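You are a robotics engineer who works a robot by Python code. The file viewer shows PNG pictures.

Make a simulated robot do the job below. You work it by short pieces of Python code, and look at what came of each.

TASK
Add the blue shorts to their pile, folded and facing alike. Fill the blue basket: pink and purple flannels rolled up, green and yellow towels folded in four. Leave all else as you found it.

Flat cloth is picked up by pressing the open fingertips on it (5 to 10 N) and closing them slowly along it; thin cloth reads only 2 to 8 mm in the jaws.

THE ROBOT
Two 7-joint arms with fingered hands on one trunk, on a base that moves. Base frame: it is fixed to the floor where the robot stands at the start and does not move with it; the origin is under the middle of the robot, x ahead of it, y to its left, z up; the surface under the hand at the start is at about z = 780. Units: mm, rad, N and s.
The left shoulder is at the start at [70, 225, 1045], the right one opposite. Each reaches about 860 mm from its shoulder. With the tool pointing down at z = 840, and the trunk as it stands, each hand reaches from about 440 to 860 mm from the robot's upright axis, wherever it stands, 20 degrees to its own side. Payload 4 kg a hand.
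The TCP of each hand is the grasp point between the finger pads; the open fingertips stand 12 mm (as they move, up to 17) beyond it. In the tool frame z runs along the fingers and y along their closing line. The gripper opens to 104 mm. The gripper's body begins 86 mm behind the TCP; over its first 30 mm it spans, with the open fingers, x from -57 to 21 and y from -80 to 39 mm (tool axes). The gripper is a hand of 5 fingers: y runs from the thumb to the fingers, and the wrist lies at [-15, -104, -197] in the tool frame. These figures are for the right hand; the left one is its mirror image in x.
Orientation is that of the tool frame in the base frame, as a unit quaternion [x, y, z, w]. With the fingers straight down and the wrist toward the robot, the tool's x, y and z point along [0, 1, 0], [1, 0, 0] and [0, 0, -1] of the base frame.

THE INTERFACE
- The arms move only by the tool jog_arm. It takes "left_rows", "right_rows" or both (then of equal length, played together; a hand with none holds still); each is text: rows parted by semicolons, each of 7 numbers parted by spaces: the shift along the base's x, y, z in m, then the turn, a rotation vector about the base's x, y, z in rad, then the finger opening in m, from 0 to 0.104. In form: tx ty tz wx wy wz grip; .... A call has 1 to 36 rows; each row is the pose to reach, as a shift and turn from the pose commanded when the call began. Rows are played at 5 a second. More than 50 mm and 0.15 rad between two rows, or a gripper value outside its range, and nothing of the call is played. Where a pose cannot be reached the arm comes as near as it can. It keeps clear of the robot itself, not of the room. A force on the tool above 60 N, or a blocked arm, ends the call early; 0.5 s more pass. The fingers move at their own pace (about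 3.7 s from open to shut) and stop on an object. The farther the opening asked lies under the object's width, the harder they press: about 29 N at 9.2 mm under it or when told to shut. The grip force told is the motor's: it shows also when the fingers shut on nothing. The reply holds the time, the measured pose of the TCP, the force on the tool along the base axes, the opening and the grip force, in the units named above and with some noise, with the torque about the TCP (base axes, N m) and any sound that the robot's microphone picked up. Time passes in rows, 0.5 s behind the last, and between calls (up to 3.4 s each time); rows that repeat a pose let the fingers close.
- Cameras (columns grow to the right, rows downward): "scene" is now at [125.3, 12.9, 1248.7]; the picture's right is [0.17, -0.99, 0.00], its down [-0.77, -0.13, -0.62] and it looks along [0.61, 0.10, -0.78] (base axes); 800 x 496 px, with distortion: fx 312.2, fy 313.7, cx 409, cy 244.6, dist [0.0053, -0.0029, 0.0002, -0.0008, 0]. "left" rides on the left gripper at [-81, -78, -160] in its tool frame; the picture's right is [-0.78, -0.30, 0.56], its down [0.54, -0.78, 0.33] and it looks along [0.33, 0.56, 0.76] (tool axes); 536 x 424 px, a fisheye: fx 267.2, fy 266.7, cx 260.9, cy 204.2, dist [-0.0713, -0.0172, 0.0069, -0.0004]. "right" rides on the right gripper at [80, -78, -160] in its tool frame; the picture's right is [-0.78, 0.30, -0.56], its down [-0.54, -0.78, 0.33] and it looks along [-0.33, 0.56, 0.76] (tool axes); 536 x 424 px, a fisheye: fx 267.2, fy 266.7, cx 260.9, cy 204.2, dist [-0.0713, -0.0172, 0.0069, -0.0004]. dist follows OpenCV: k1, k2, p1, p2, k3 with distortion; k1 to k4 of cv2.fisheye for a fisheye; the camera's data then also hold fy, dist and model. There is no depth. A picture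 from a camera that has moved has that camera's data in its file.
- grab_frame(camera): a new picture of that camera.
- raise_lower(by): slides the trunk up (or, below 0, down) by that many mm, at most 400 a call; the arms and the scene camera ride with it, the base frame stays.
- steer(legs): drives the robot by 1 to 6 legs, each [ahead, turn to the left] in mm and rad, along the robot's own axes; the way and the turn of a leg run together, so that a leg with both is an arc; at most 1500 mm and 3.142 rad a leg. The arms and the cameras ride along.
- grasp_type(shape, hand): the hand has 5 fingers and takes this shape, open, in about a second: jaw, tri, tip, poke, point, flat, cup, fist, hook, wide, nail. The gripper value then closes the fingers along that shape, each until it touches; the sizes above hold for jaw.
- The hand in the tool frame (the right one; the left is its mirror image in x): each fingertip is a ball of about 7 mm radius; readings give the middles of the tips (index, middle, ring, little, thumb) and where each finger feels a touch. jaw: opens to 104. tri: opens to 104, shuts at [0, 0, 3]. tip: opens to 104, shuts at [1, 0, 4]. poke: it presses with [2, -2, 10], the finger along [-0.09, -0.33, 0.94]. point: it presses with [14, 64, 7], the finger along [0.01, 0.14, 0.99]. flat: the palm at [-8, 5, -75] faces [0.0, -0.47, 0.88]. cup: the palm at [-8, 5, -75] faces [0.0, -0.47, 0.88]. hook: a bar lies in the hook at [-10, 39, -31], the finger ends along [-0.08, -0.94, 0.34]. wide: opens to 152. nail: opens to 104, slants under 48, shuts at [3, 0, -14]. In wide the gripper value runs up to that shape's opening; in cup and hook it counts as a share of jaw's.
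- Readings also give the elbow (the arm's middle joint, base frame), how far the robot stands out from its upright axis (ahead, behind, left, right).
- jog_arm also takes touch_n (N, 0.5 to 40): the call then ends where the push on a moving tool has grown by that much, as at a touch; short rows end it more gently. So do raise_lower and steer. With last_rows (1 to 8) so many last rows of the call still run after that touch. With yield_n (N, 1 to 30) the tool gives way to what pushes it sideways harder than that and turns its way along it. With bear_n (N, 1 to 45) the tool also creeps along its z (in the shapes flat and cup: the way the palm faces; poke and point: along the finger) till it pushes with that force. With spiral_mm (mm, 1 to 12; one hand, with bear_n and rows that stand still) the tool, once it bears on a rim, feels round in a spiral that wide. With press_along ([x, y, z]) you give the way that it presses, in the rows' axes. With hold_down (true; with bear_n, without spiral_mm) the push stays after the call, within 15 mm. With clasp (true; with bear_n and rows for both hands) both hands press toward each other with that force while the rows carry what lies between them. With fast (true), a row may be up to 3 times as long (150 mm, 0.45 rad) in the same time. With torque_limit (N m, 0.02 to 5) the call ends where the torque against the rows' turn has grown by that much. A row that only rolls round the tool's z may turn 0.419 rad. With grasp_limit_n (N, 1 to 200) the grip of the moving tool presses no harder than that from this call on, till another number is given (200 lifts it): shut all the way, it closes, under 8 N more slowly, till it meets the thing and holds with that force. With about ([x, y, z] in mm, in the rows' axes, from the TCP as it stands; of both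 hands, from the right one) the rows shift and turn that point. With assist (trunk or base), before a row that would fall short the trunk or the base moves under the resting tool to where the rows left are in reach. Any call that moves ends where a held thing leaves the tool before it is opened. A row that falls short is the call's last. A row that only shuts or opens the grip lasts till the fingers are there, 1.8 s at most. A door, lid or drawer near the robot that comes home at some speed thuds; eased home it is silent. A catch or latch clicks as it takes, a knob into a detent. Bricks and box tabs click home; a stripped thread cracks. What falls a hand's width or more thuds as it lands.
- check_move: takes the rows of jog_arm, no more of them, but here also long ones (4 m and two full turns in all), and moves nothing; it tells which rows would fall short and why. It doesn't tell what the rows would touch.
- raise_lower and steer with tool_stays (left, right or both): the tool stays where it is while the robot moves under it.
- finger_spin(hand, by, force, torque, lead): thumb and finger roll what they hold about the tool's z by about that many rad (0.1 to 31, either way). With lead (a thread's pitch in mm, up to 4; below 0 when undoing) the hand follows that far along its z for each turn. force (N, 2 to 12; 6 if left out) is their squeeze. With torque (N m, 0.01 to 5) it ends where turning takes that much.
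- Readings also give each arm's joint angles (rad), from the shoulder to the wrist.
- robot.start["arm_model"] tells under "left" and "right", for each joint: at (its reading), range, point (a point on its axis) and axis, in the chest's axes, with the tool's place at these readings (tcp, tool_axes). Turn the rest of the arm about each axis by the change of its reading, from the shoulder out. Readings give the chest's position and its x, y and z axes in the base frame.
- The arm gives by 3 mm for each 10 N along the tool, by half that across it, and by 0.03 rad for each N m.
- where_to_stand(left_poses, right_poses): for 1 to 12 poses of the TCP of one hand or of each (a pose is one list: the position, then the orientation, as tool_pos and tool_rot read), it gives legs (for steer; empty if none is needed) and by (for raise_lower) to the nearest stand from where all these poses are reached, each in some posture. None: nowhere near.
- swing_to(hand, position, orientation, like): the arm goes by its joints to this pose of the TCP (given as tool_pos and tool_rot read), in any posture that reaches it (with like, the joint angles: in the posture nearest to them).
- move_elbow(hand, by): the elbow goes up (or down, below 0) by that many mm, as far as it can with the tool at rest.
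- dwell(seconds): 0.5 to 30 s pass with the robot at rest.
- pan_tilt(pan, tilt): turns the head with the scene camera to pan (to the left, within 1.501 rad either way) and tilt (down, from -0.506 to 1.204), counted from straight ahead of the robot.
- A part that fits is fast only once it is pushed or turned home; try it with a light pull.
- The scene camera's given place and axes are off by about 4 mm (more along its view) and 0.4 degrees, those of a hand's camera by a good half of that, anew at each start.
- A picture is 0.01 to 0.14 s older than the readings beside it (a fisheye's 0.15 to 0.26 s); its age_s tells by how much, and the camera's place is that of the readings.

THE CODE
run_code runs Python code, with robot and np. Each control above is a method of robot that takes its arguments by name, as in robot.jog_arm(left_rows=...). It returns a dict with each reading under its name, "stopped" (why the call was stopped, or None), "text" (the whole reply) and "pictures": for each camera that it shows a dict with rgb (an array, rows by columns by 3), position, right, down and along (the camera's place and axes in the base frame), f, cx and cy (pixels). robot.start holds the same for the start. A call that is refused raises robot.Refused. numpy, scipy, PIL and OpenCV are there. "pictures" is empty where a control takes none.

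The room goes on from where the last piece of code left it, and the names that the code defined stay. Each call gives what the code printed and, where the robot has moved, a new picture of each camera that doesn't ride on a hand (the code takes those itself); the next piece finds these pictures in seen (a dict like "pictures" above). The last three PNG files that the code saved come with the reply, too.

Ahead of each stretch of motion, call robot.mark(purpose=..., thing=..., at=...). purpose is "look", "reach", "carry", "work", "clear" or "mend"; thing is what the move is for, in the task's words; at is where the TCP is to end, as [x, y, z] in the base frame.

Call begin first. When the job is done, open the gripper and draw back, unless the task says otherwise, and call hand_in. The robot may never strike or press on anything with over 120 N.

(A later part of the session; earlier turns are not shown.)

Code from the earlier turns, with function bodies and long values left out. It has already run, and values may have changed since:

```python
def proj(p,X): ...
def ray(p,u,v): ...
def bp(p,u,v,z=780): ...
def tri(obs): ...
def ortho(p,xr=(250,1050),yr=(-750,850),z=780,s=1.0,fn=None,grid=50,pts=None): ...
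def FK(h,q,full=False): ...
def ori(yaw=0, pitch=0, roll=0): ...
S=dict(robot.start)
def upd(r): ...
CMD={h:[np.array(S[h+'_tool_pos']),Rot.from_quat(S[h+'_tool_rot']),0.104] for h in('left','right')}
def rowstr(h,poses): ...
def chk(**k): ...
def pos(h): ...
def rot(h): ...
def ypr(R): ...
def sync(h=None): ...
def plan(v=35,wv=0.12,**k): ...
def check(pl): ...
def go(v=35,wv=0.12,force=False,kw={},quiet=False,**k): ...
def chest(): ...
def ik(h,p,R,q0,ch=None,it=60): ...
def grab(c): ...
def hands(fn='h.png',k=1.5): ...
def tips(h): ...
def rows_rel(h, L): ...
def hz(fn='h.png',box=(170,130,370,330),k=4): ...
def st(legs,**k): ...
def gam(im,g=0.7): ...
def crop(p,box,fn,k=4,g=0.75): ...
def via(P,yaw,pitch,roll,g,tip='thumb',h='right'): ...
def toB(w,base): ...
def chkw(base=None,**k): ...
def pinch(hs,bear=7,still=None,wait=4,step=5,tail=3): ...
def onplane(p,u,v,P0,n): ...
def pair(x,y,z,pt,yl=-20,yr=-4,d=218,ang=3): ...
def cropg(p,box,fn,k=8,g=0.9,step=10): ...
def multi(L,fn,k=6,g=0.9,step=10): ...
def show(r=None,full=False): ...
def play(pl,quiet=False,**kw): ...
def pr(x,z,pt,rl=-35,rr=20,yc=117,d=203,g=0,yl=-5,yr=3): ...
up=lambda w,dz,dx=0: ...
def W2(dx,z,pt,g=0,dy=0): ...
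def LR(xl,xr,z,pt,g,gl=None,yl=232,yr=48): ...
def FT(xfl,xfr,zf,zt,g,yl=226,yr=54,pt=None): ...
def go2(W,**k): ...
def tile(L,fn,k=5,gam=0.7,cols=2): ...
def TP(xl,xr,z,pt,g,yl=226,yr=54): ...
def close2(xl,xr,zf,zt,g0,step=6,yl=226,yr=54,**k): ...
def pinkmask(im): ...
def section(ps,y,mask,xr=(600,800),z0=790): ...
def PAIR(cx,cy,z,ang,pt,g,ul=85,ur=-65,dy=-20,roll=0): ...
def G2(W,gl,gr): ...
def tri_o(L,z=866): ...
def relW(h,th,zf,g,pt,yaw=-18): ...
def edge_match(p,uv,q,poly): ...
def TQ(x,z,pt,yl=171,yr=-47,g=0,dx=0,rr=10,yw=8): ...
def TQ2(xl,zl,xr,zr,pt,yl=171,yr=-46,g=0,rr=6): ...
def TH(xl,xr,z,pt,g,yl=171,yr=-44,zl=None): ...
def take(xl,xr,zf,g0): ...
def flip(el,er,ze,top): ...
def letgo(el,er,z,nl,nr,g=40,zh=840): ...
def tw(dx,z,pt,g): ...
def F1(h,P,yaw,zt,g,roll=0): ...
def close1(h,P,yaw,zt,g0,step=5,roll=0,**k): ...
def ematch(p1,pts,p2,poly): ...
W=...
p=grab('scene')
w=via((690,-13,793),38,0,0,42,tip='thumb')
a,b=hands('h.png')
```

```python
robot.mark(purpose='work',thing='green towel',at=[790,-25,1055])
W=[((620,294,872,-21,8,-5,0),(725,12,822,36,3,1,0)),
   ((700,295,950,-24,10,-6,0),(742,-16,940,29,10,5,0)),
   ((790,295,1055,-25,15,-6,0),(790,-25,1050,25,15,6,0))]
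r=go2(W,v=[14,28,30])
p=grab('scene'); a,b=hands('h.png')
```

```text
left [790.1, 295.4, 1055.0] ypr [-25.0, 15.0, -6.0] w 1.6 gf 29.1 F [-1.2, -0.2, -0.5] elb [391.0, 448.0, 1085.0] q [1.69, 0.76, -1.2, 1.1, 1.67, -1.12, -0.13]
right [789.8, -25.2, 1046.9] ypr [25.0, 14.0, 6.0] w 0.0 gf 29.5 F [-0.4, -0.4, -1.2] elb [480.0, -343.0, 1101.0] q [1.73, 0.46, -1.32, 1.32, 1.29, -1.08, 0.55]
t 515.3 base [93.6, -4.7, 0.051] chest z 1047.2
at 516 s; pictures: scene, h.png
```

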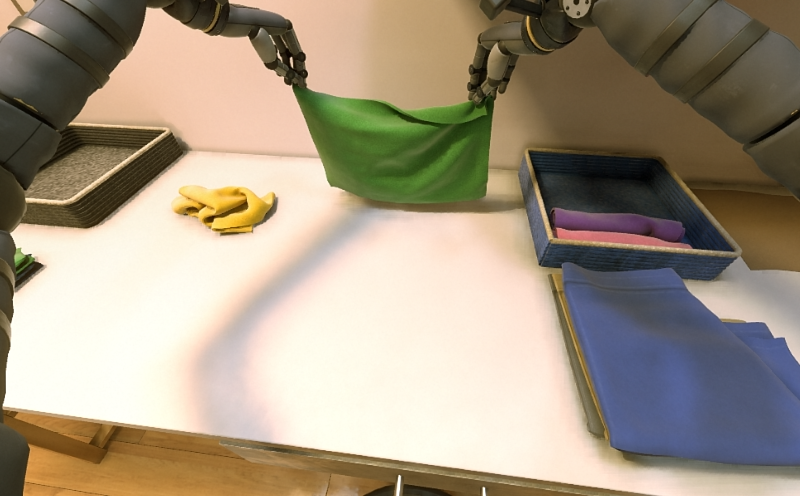

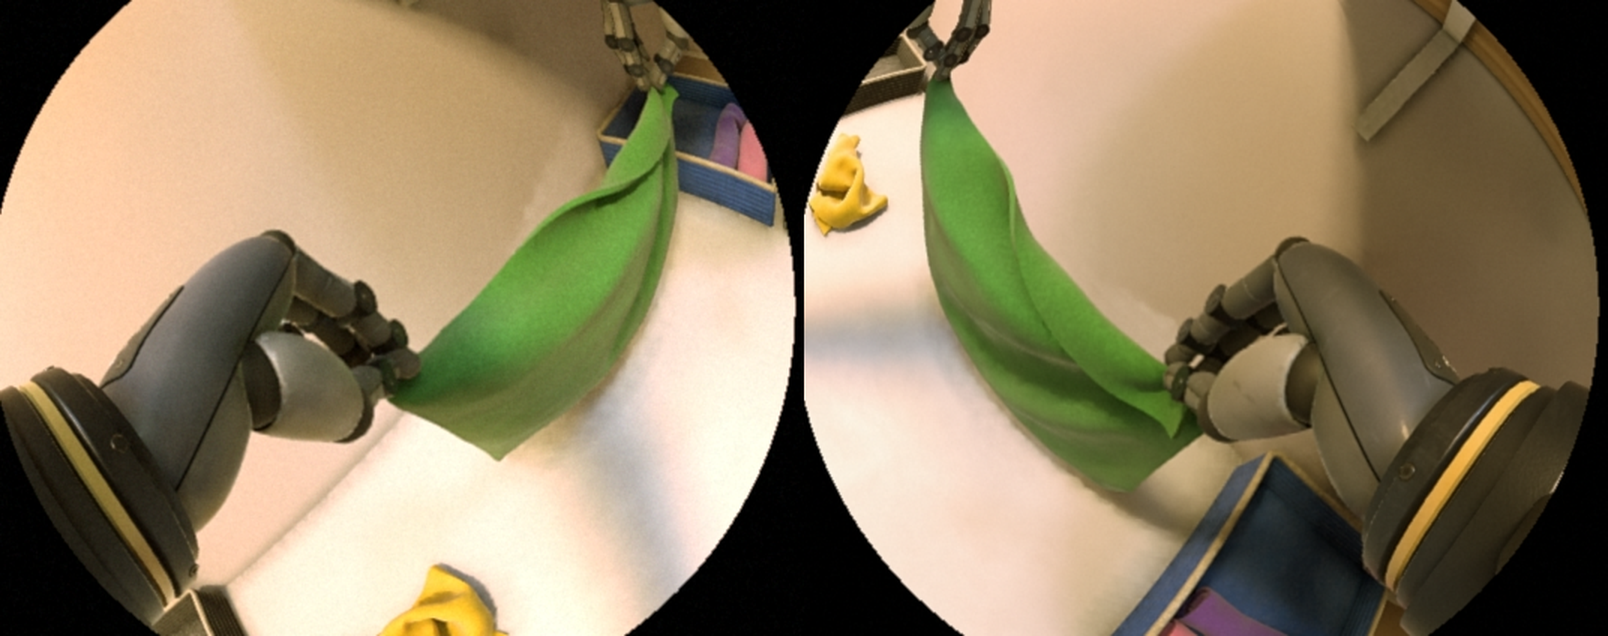

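```python
p=grab('scene'); a,b=hands('h.png')
multi([(p,(270,60,520,220)),(b,(60,30,290,340))],'t.png',4,0.8,20)
```

```text
at 518 s; pictures: h.png, t.png
```

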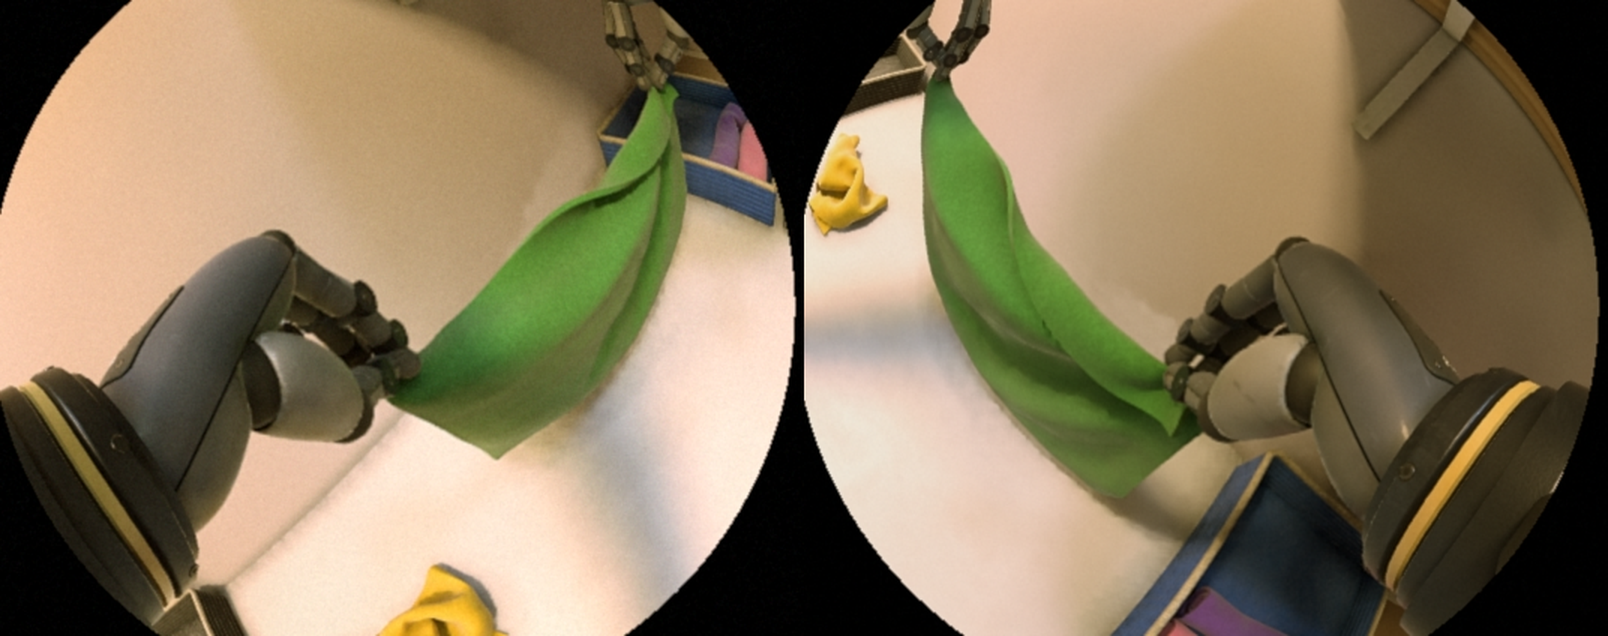

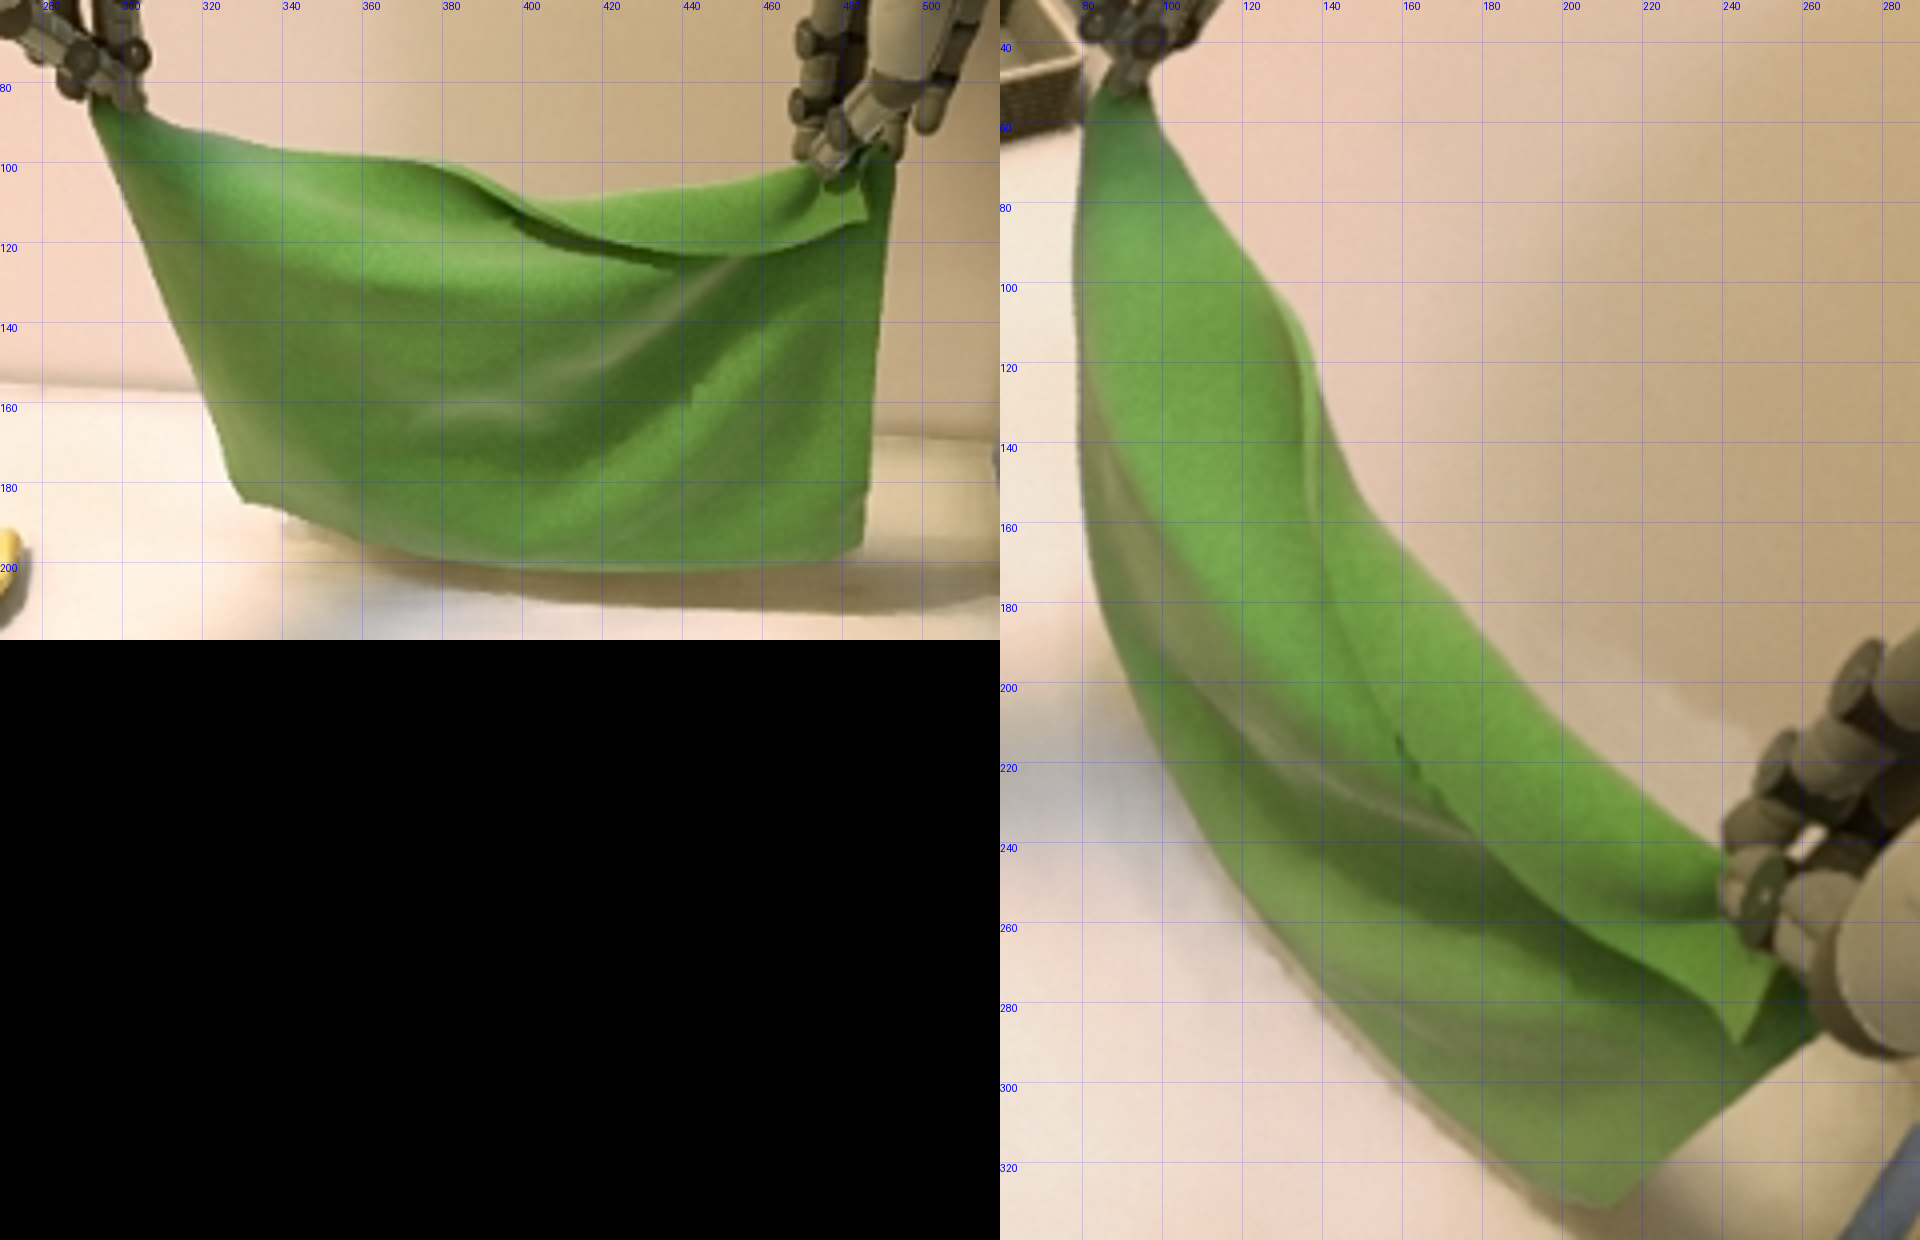

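```python
print('B',tri([(p,330,185),(a,332,306)]),'D',tri([(p,485,195),(b,211,331)]))
robot.mark(purpose='work',thing='green towel',at=[575,-32,850])
W=[((770,301,1030,-25,15,-6,0),(770,-32,1012,25,15,6,0)),
   ((680,302,945,-25,12,-6,0),(688,-32,930,25,12,6,0)),
   ((565,302,850,-25,8,-6,0),(583,-32,848,25,8,6,0))]
r=go2(W,v=24)
p=grab('scene'); a,b=hands('h.png')
ortho(p,(480,900),(-160,440),784,2,'o.png')
```

```text
B (array([837.2, 297. , 803.6]), [[0.5, -0.3], [-0.1, 0.9]]) D (array([815.4, -75.3, 829.7]), [[-1.0, -0.0], [1.0, 1.0]])
left [564.8, 301.7, 849.3] ypr [-25.0, 8.0, -6.0] w 1.6 gf 28.4 F [0.7, 1.2, -0.6] elb [197.0, 550.0, 1037.0] q [1.31, 1.44, -1.36, 2.1, 1.48, -0.76, 0.22]
right [582.6, -32.6, 847.7] ypr [25.0, 8.0, 6.0] w 0.0 gf 28.8 F [1.7, -0.5, -0.6] elb [436.0, -427.0, 1012.0] q [1.42, 0.76, -1.48, 2.21, 0.81, -1.18, 1.21]
t 521.2 base [93.6, -4.7, 0.051] chest z 1048.1
at 521 s; pictures: scene, h.png, o.png
```

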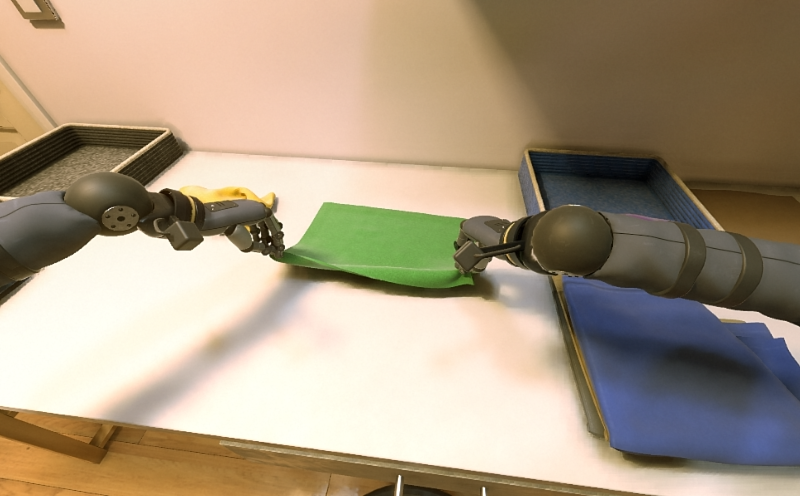

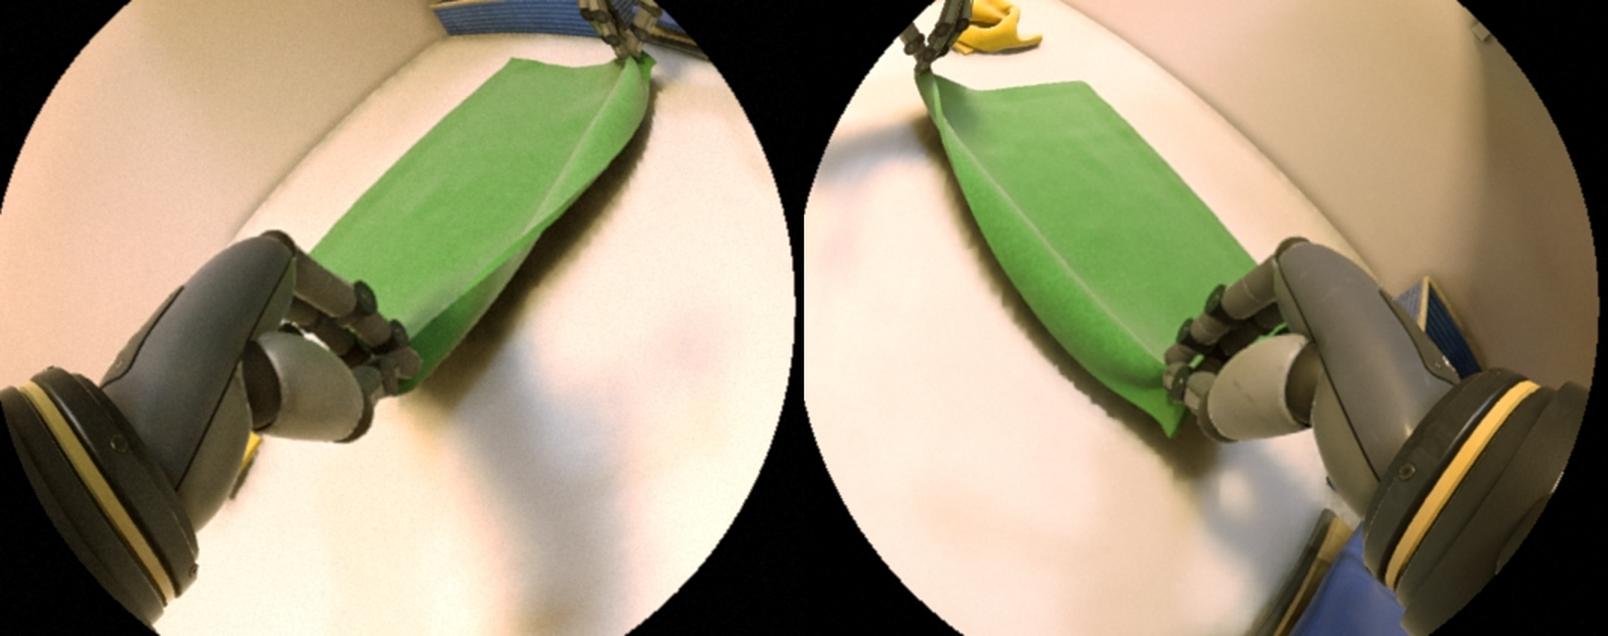

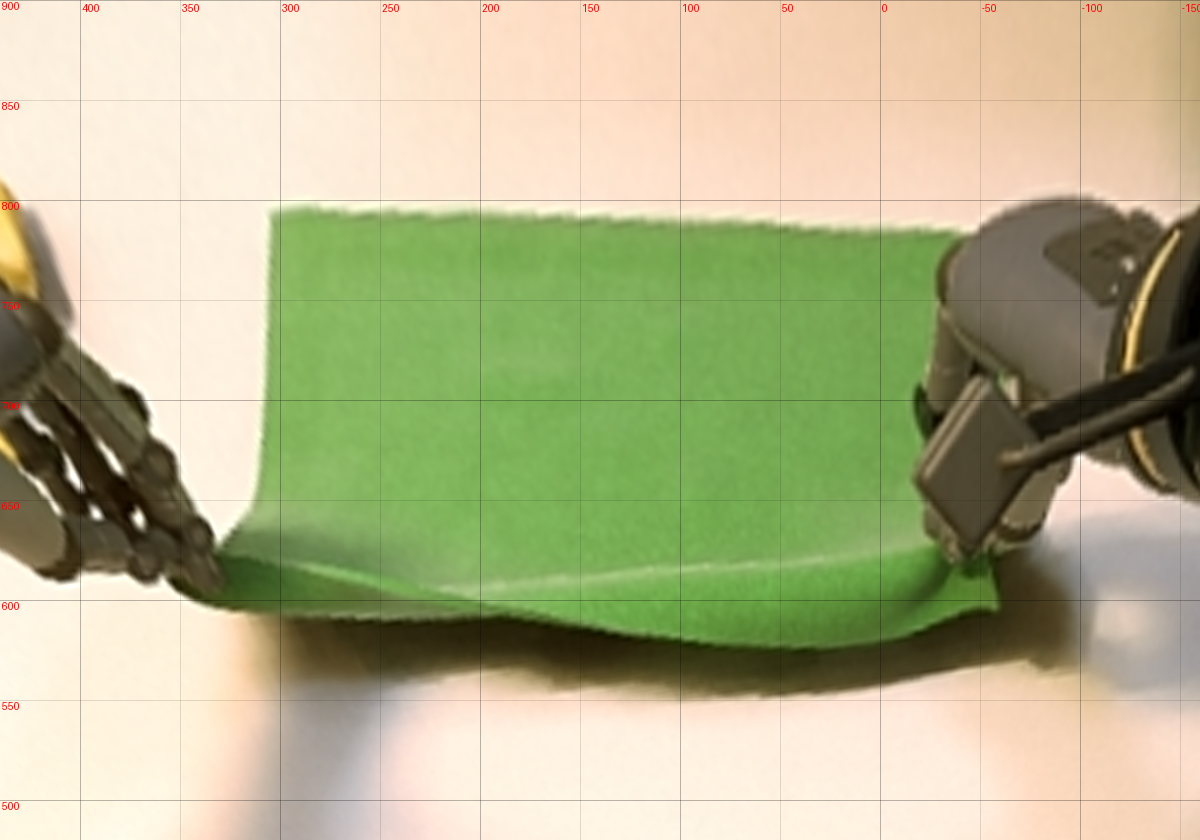

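```python
print('D',bp(a,342,39.5,785),'B',bp(b,(1083-804)/1.5,82/1.5,785),bp(p,323.5,202.5,785))
robot.mark(purpose='work',thing='green towel',at=[742,-42,815])
W=[((600,300,878,-20,3,-6,0),(610,-33,868,20,3,6,0)),
   ((680,298,890,-12,-6,-5,0),(672,-36,872,12,-6,5,0)),
   ((745,295,858,-6,-13,-4,0),(718,-39,846,6,-13,4,0)),
   ((776,293,818,-3,-18,-3,0),(738,-41,818,3,-18,3,0))]
r=go2(W,v=[22,22,20,14])
p=grab('scene'); a,b=hands('h.png')
ortho(p,(560,900),(-160,440),788,2.4,'o.png')
```

```text
D [793.01706706 -85.74075362 785.        ] B [786.1477384  291.31699673 785.        ] [790.0707019  302.69582936 785.        ]
left [775.9, 292.3, 818.8] ypr [-3.0, -18.0, -3.0] w 1.6 gf 29.1 F [0.9, 1.1, -0.8] elb [436.0, 392.0, 1028.0] q [1.49, 0.55, -1.43, 0.91, 1.41, -1.27, 0.28]
right [738.4, -39.6, 817.9] ypr [3.0, -18.0, 3.0] w 0.0 gf 28.9 F [-1.6, -1.3, 0.8] elb [496.0, -302.0, 1025.0] q [1.49, 0.34, -1.47, 1.21, 1.25, -1.36, 0.9]
t 525.3 base [93.6, -4.7, 0.051] chest z 1047.5
at 525 s; pictures: scene, h.png, o.png
```

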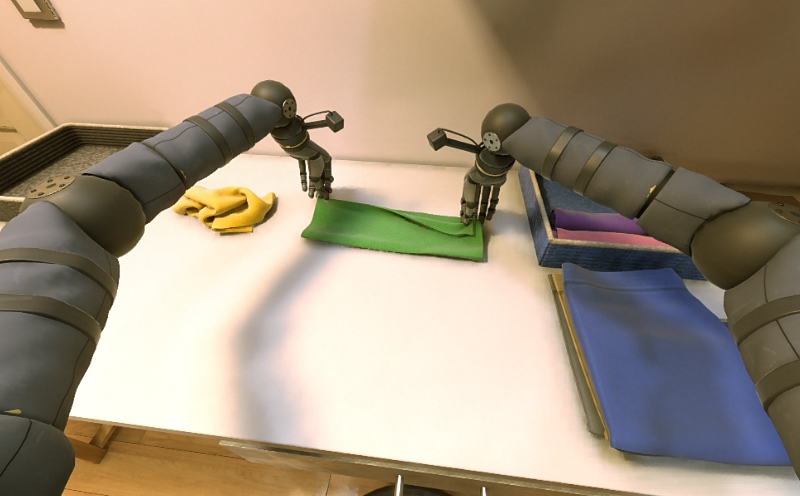

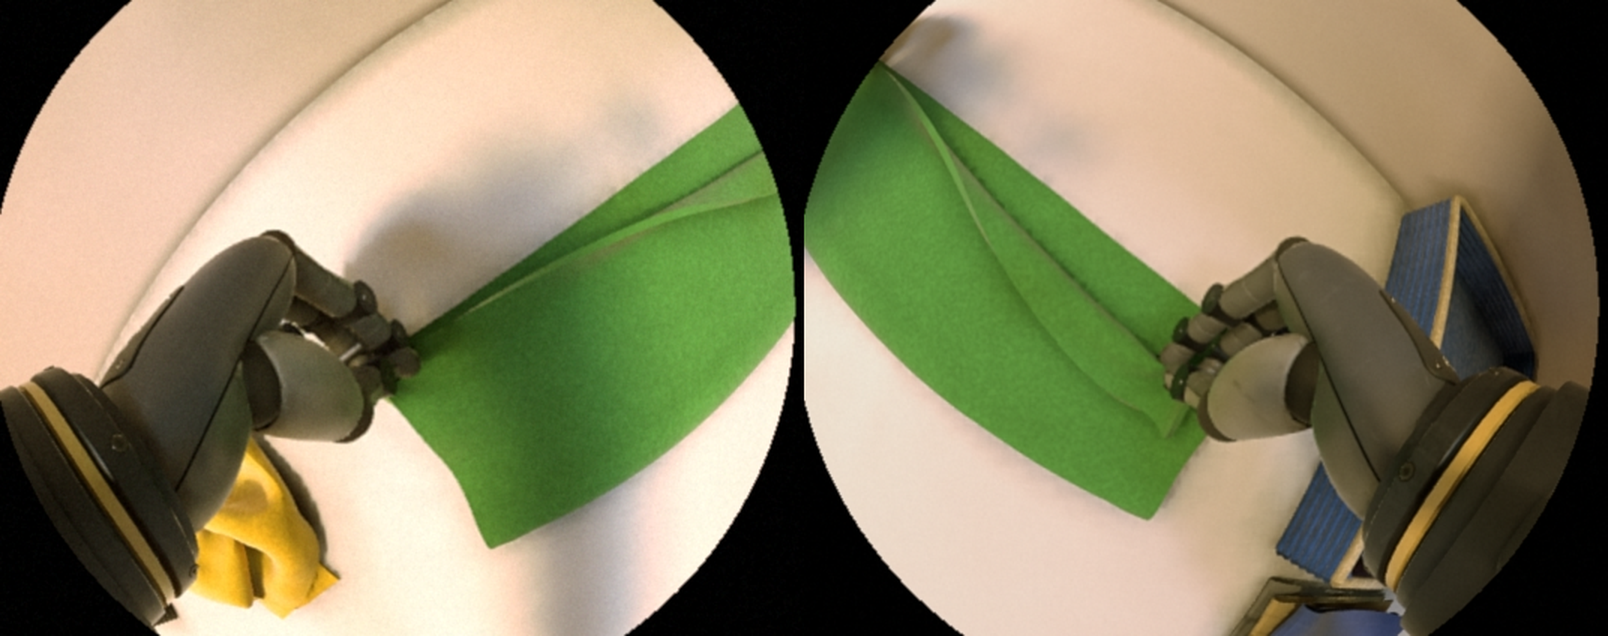

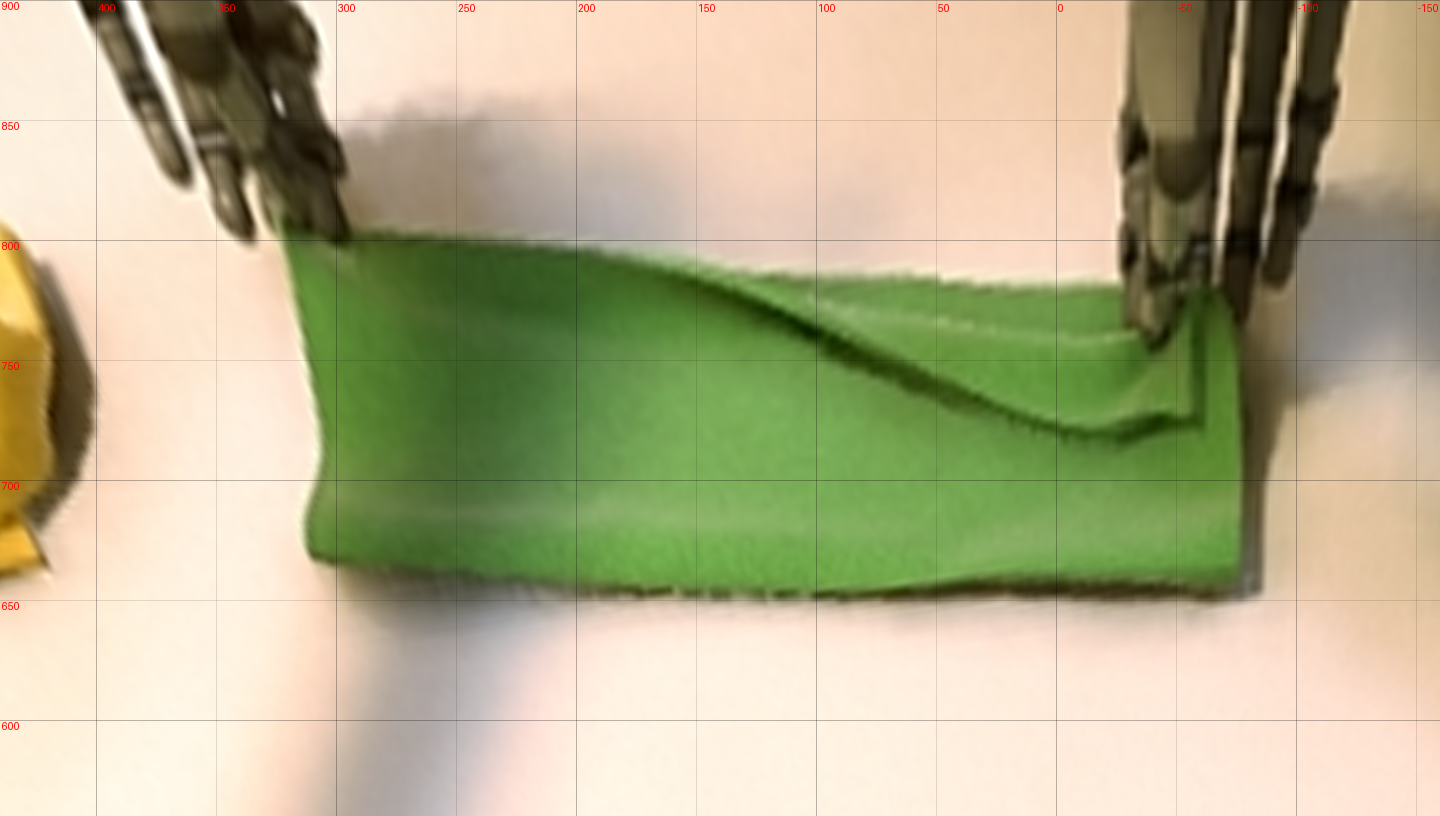

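```python
robot.mark(purpose='work',thing='green towel',at=[712,-40,815])
WL=[(779,291,807,-3,-16,-3,0),via((772,291,806),-3,-14,-3,14,h='left'),via((773,291,805),-3,-10,-3,28,h='left'),via((780,291,803),-3,-5,-3,36,h='left')]
WR=[(739,-41,814,3,-15,3,0),via((728,-41,813),3,-10,3,14),via((715,-41,815),3,-2,3,28),via((692,-40,818),3,8,3,36)]
r=go(left=WL,right=WR,v=[6,2,5,8])
p=grab('scene'); a,b=hands('h.png')
ortho(p,(560,900),(-160,440),790,2.4,'o.png')
```

```text
left [805.5, 290.0, 804.3] ypr [-3.0, -5.0, -3.0] w 34.1 gf 0.1 F [0.1, 1.0, -0.3] elb [423.0, 409.0, 1012.0] q [1.42, 0.61, -1.41, 1.03, 1.29, -1.03, 0.36]
right [716.8, -39.3, 824.8] ypr [3.0, 8.0, 3.0] w 34.4 gf 0.0 F [2.0, -2.3, -0.8] elb [476.0, -361.0, 1016.0] q [1.46, 0.52, -1.56, 1.74, 0.72, -1.26, 1.36]
t 528.1 base [93.6, -4.7, 0.051] chest z 1049.8
at 528 s; pictures: scene, h.png, o.png
```

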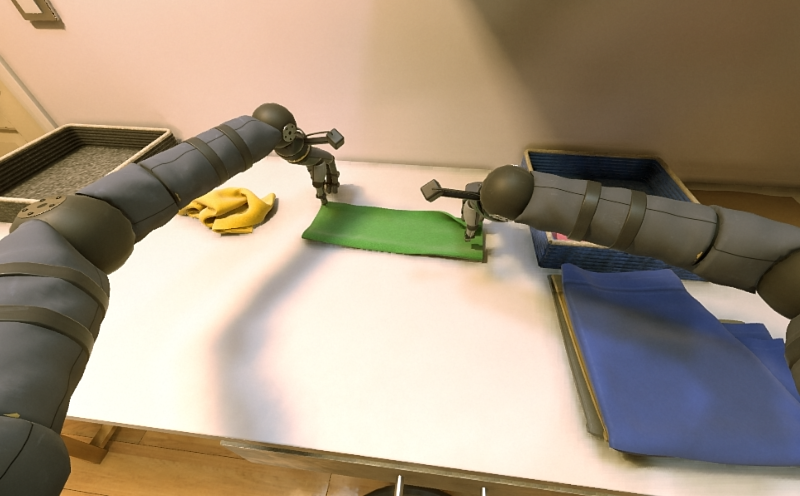

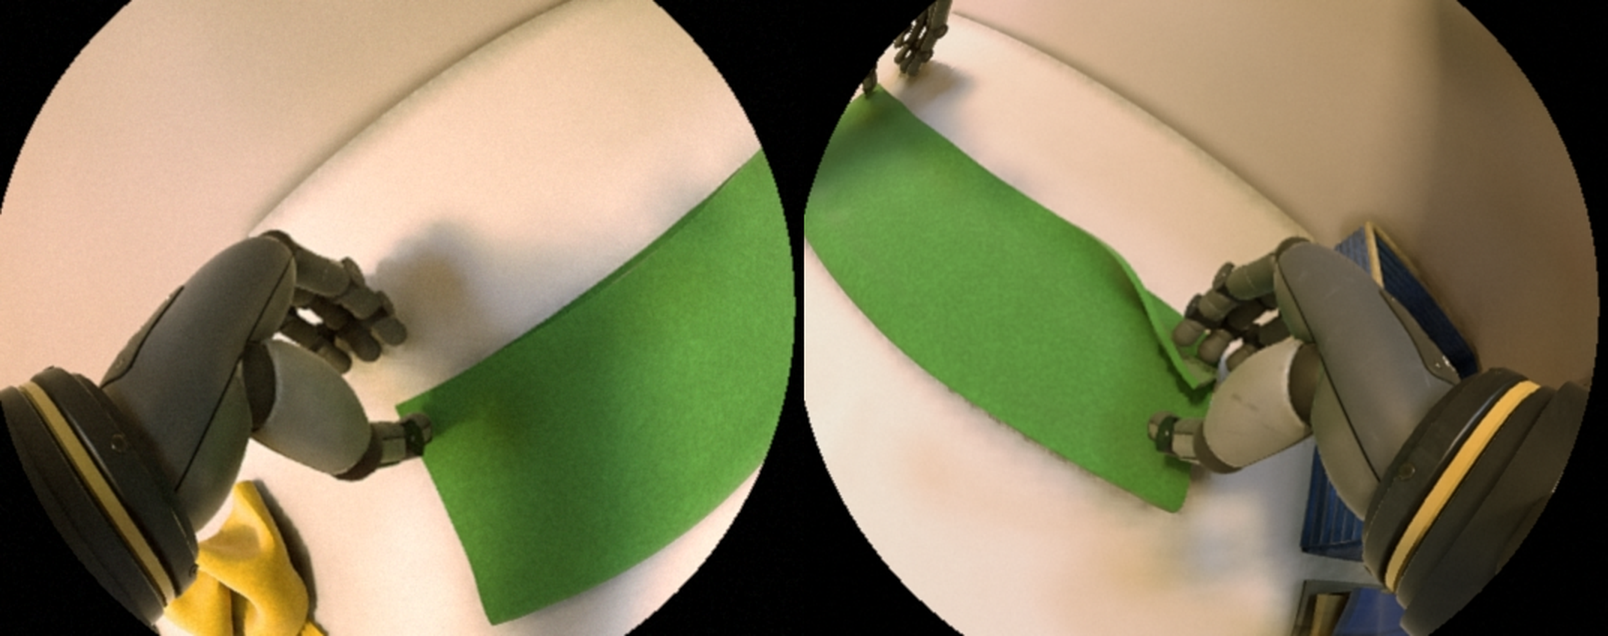

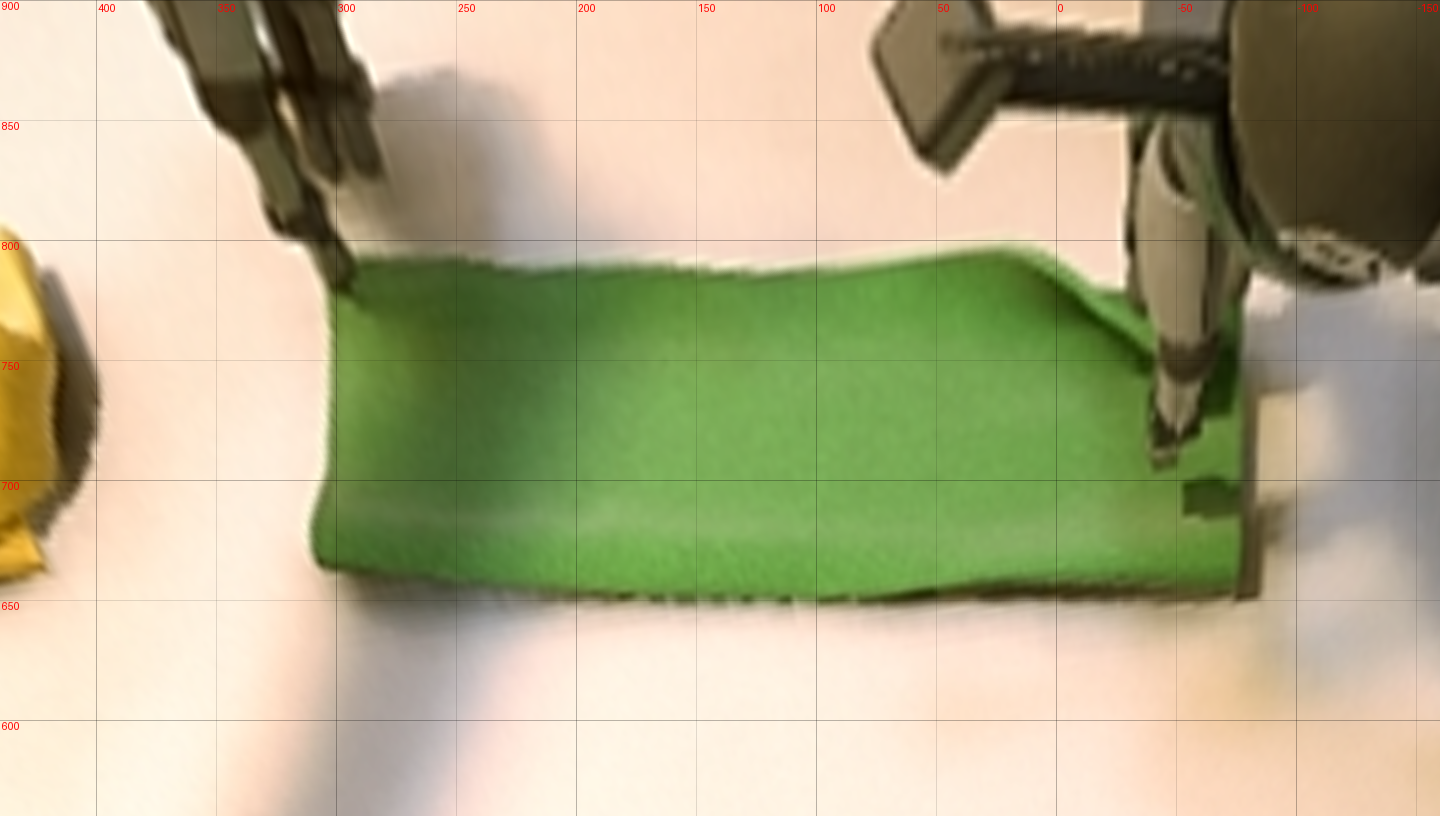

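```python
robot.mark(purpose='work',thing='green towel',at=[810,-45,835])
WL=[(808,290,815,-3,-5,-3,36),(806,292,850,-3,-3,-3,40),(790,300,890,-5,0,-3,42)]
WR=[via((735,-46,806),3,8,3,36),via((780,-50,804),3,8,3,36),via((790,-52,840),8,6,3,42)]
r=go(left=WL,right=WR,v=[14,14,20])
p=grab('scene'); a,b=hands('h.png')
ortho(p,(560,900),(-160,440),790,2.4,'o.png')
```

```text
left [789.8, 299.9, 890.0] ypr [-5.0, -0.0, -3.0] w 39.7 gf 0.0 F [0.7, 1.2, 0.6] elb [400.0, 442.0, 1042.0] q [1.53, 0.74, -1.37, 1.22, 1.31, -1.1, 0.38]
right [816.7, -48.0, 846.8] ypr [8.0, 6.0, 3.0] w 40.0 gf 0.1 F [0.0, 0.2, -0.2] elb [491.0, -324.0, 1029.0] q [1.5, 0.4, -1.52, 1.27, 0.96, -1.03, 0.95]
t 530.5 base [93.6, -4.7, 0.051] chest z 1048.2
at 530 s; pictures: scene, h.png, o.png
```

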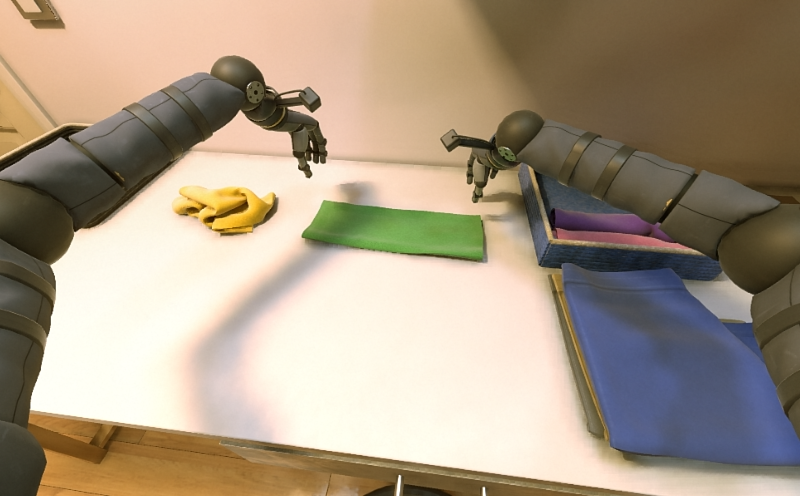

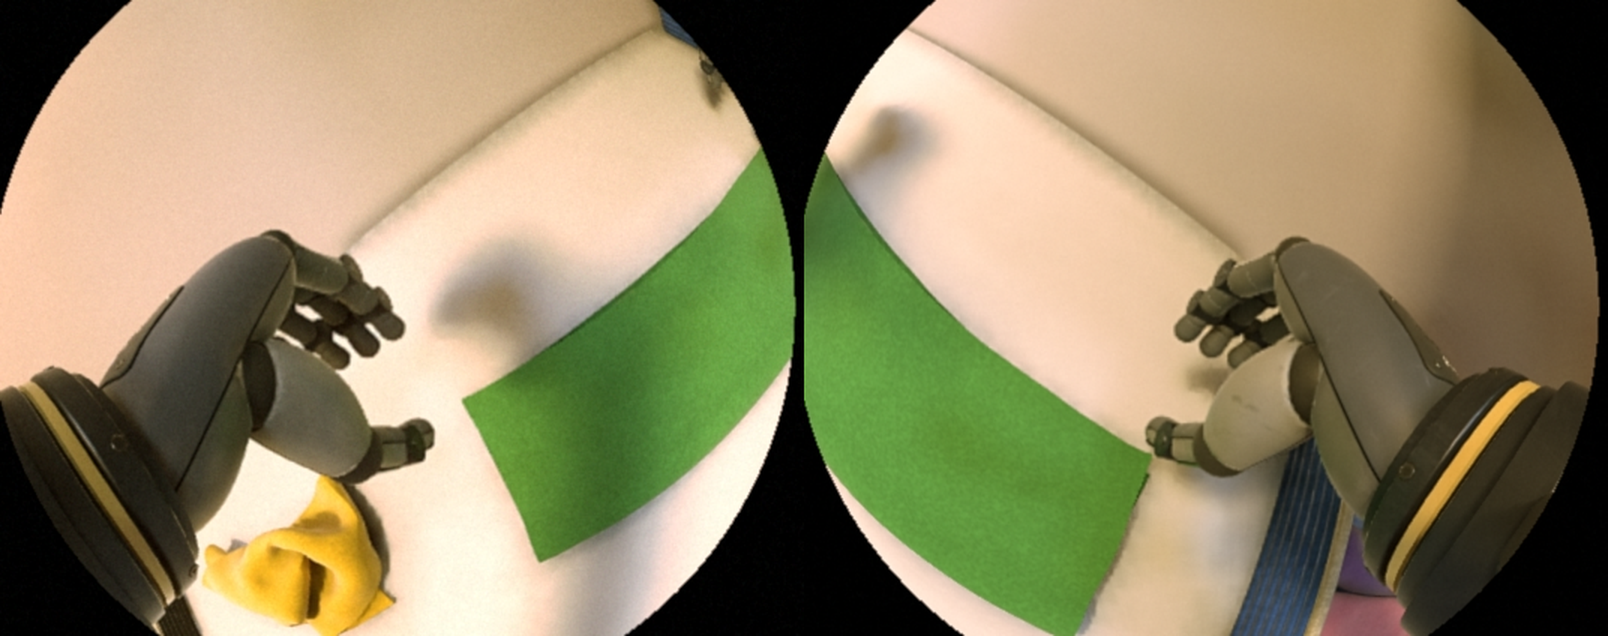

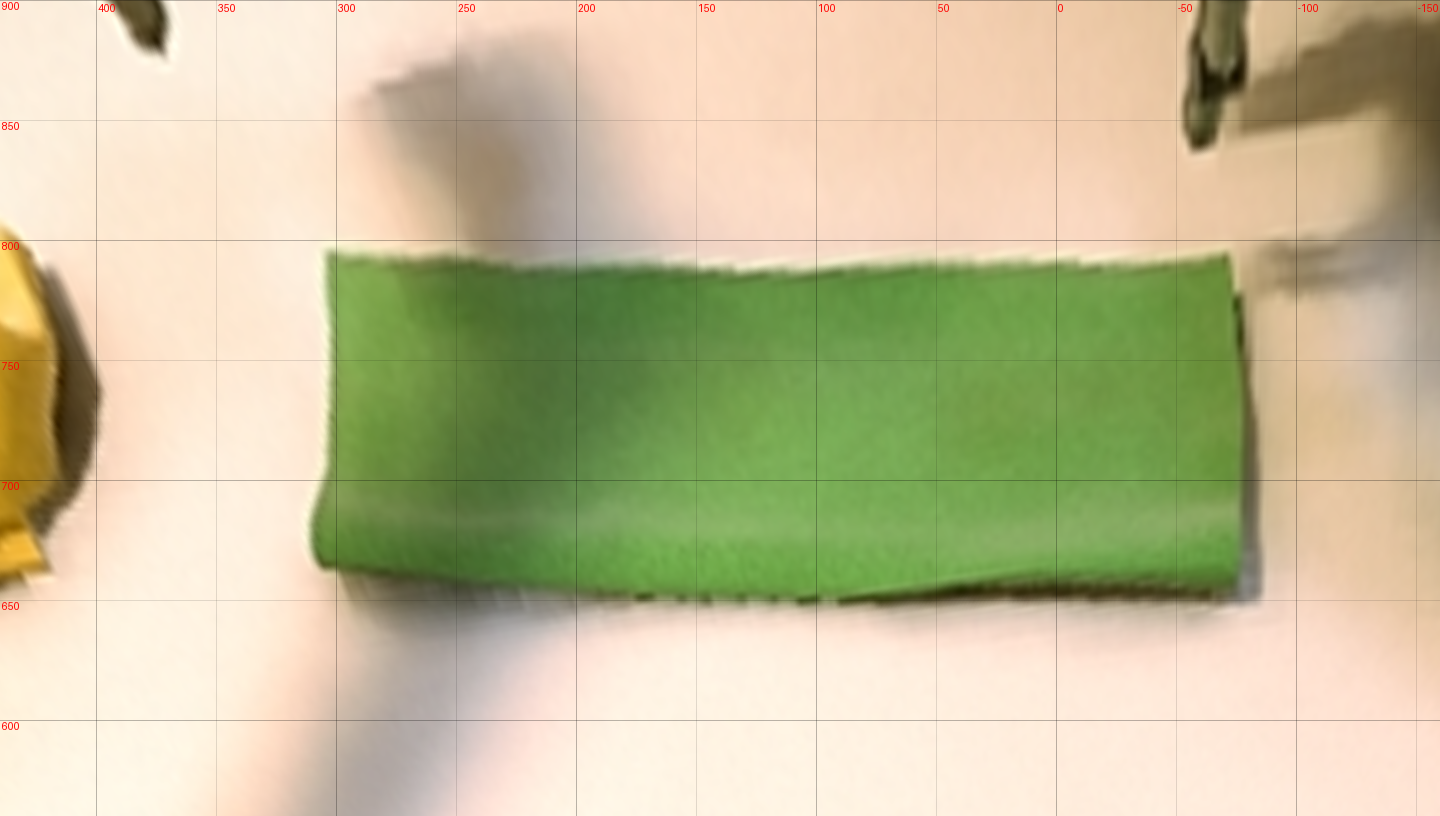

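```python
def ok(base=None,**k):
    t=chkw(base,**k); return 'OK' if 'every row is in reach' in t else t[:260].replace('\n',' | ')
for yaw in (60,70,80,90):
    print('R',yaw,ok(right=[(760,-60,860,yaw/2,5,0),(722,-70,795,yaw,5,0),(722,-45,795,yaw,20,0)]))
for yaw,pt,ro in ((80,0,-20),(70,0,-20),(70,-10,-25),(60,0,-15),(90,10,-25)):
    print('R end',yaw,pt,ro,ok(right=[(760,-60,860,35,5,0),(722,-60,800,70,10,0),(722,100,920,yaw,10,ro/2),(722,275,815,yaw,pt,ro)]))
for yaw in (-50,-60,-70,-80):
    print('L',yaw,ok(left=[(760,300,860,yaw/2,5,0),(722,295,795,yaw,5,0),(722,270,795,yaw,20,0)]))
```

```text
R 60 OK
R 70 OK
R 80 OK
R 90 OK
R end 80 0 -20 right hand would fall short: row 4 (row 4: the arm would meet the robot's body; short by 6.0 mm and 0.0 rad; no clear posture reaches the last pose from here; it does with the base 100.0 mm ahead and 0.0 to the left; it does with the tool turned by [0.14, -0.2
R end 70 0 -20 right hand would fall short: row 4 (row 4: joint 2 at its end (1 is at the shoulder); short by 9.0 mm and 0.017 rad; no clear posture reaches the last pose from here; it does with the base 100.0 mm ahead and 0.0 to the left; it does with the tool turned by [0.
R end 70 -10 -25 right hand would fall short: row 4 (row 4: the arm would meet the robot's body; short by 36.0 mm and 0.07 rad; no clear posture reaches the last pose from here; it does with the base 100.0 mm ahead and 0.0 to the left; it does with the tool turned by [0.454, -
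R end 60 0 -15 right hand would fall short: row 4 (row 4: the arm would meet the robot's body; short by 18.0 mm and 0.017 rad; no clear posture reaches the last pose from here; it does with the base 100.0 mm ahead and 0.0 to the left; it does with the tool turned by [0.227, 
R end 90 10 -25 OK
L -50 OK
L -60 OK
L -70 OK
L -80 OK
at 530 s; pictures: scene
```

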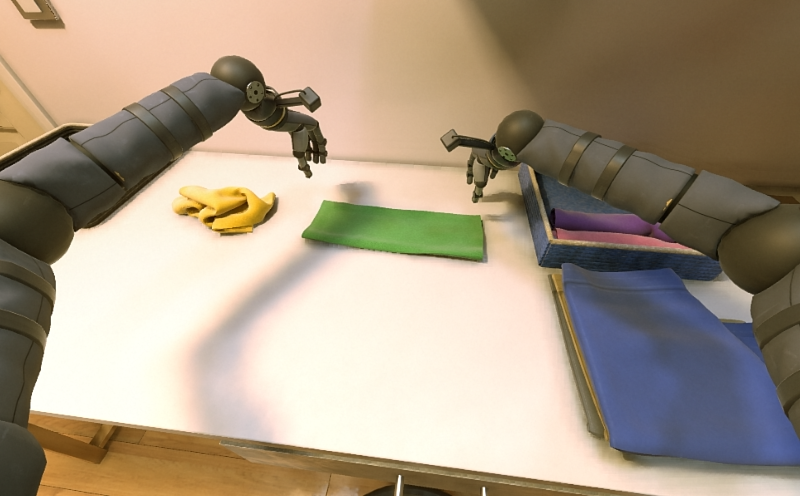

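```python
for base in (None,(93.6,-4.7,-0.15),(93.6,-4.7,-0.28)):
  for yaw,pt,ro in ((-90,0,0),(-90,-15,0),(-90,-10,10),(-90,-10,20)):
    print(base,yaw,pt,ro,ok(base,left=[(760,300,860,-45,5,0),(722,295,795,-90,5,0),(722,270,795,-90,20,0),(722,110,920,yaw,5,ro/2),(722,-62,812,yaw,pt,ro)])[:150])
```

```text
None -90 0 0 OK
None -90 -15 0 left hand would fall short: row 5 (row 5: the arm would meet the other arm; short by 10.0 mm and 0.017 rad; no clear posture reaches the last pose fro
None -90 -10 10 OK
None -90 -10 20 OK
(93.6, -4.7, -0.15) -90 0 0 OK
(93.6, -4.7, -0.15) -90 -15 0 OK
(93.6, -4.7, -0.15) -90 -10 10 OK
(93.6, -4.7, -0.15) -90 -10 20 OK
(93.6, -4.7, -0.28) -90 0 0 OK
(93.6, -4.7, -0.28) -90 -15 0 OK
(93.6, -4.7, -0.28) -90 -10 10 OK
(93.6, -4.7, -0.28) -90 -10 20 OK
at 530 s; pictures: scene
```

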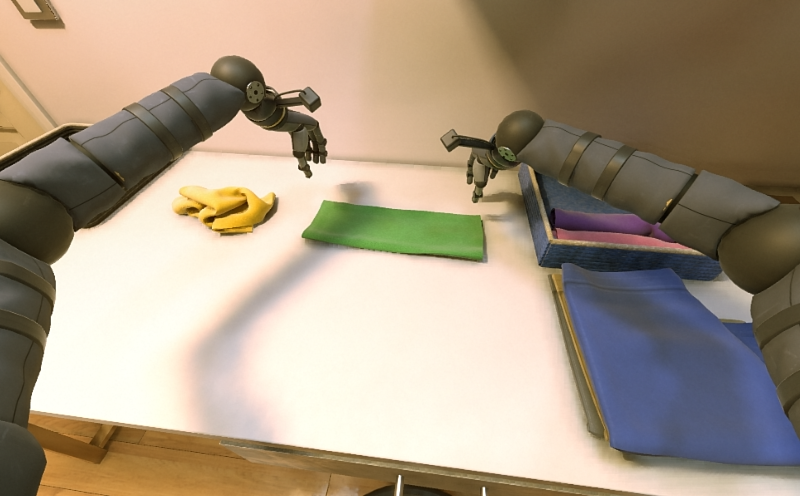

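```python
robot.mark(purpose='reach',thing='green towel',at=[716,286,840])
WL=[(755,300,885,-45,2,-1,48),(716,286,840,-90,4,0,54)]
WR=[(740,-130,900,0,5,2,44),(640,-190,925,-10,5,0,46)]
r=go(left=WL,right=WR,v=30,wv=0.135)
p=grab('scene'); a,b=hands('h.png')
ortho(a,(620,820),(180,380),788,4.5,'o.png')
```

```text
left [716.2, 286.9, 839.7] ypr [-90.0, 4.0, 0.0] w 53.0 gf 0.0 F [0.0, 1.3, 0.1] elb [420.0, 411.1, 1004.0] q [1.38, 0.62, -1.16, 0.79, 1.97, -1.59, -1.45]
right [640.1, -190.9, 924.4] ypr [-10.0, 5.0, -0.0] w 45.0 gf 0.1 F [0.3, 0.8, -0.1] elb [399.0, -469.0, 1074.0] q [1.68, 0.93, -1.49, 2.11, 1.0, -1.55, 1.37]
t 533.7 base [93.6, -4.7, 0.051] chest z 1048.6
at 534 s; pictures: scene, h.png, o.png
```

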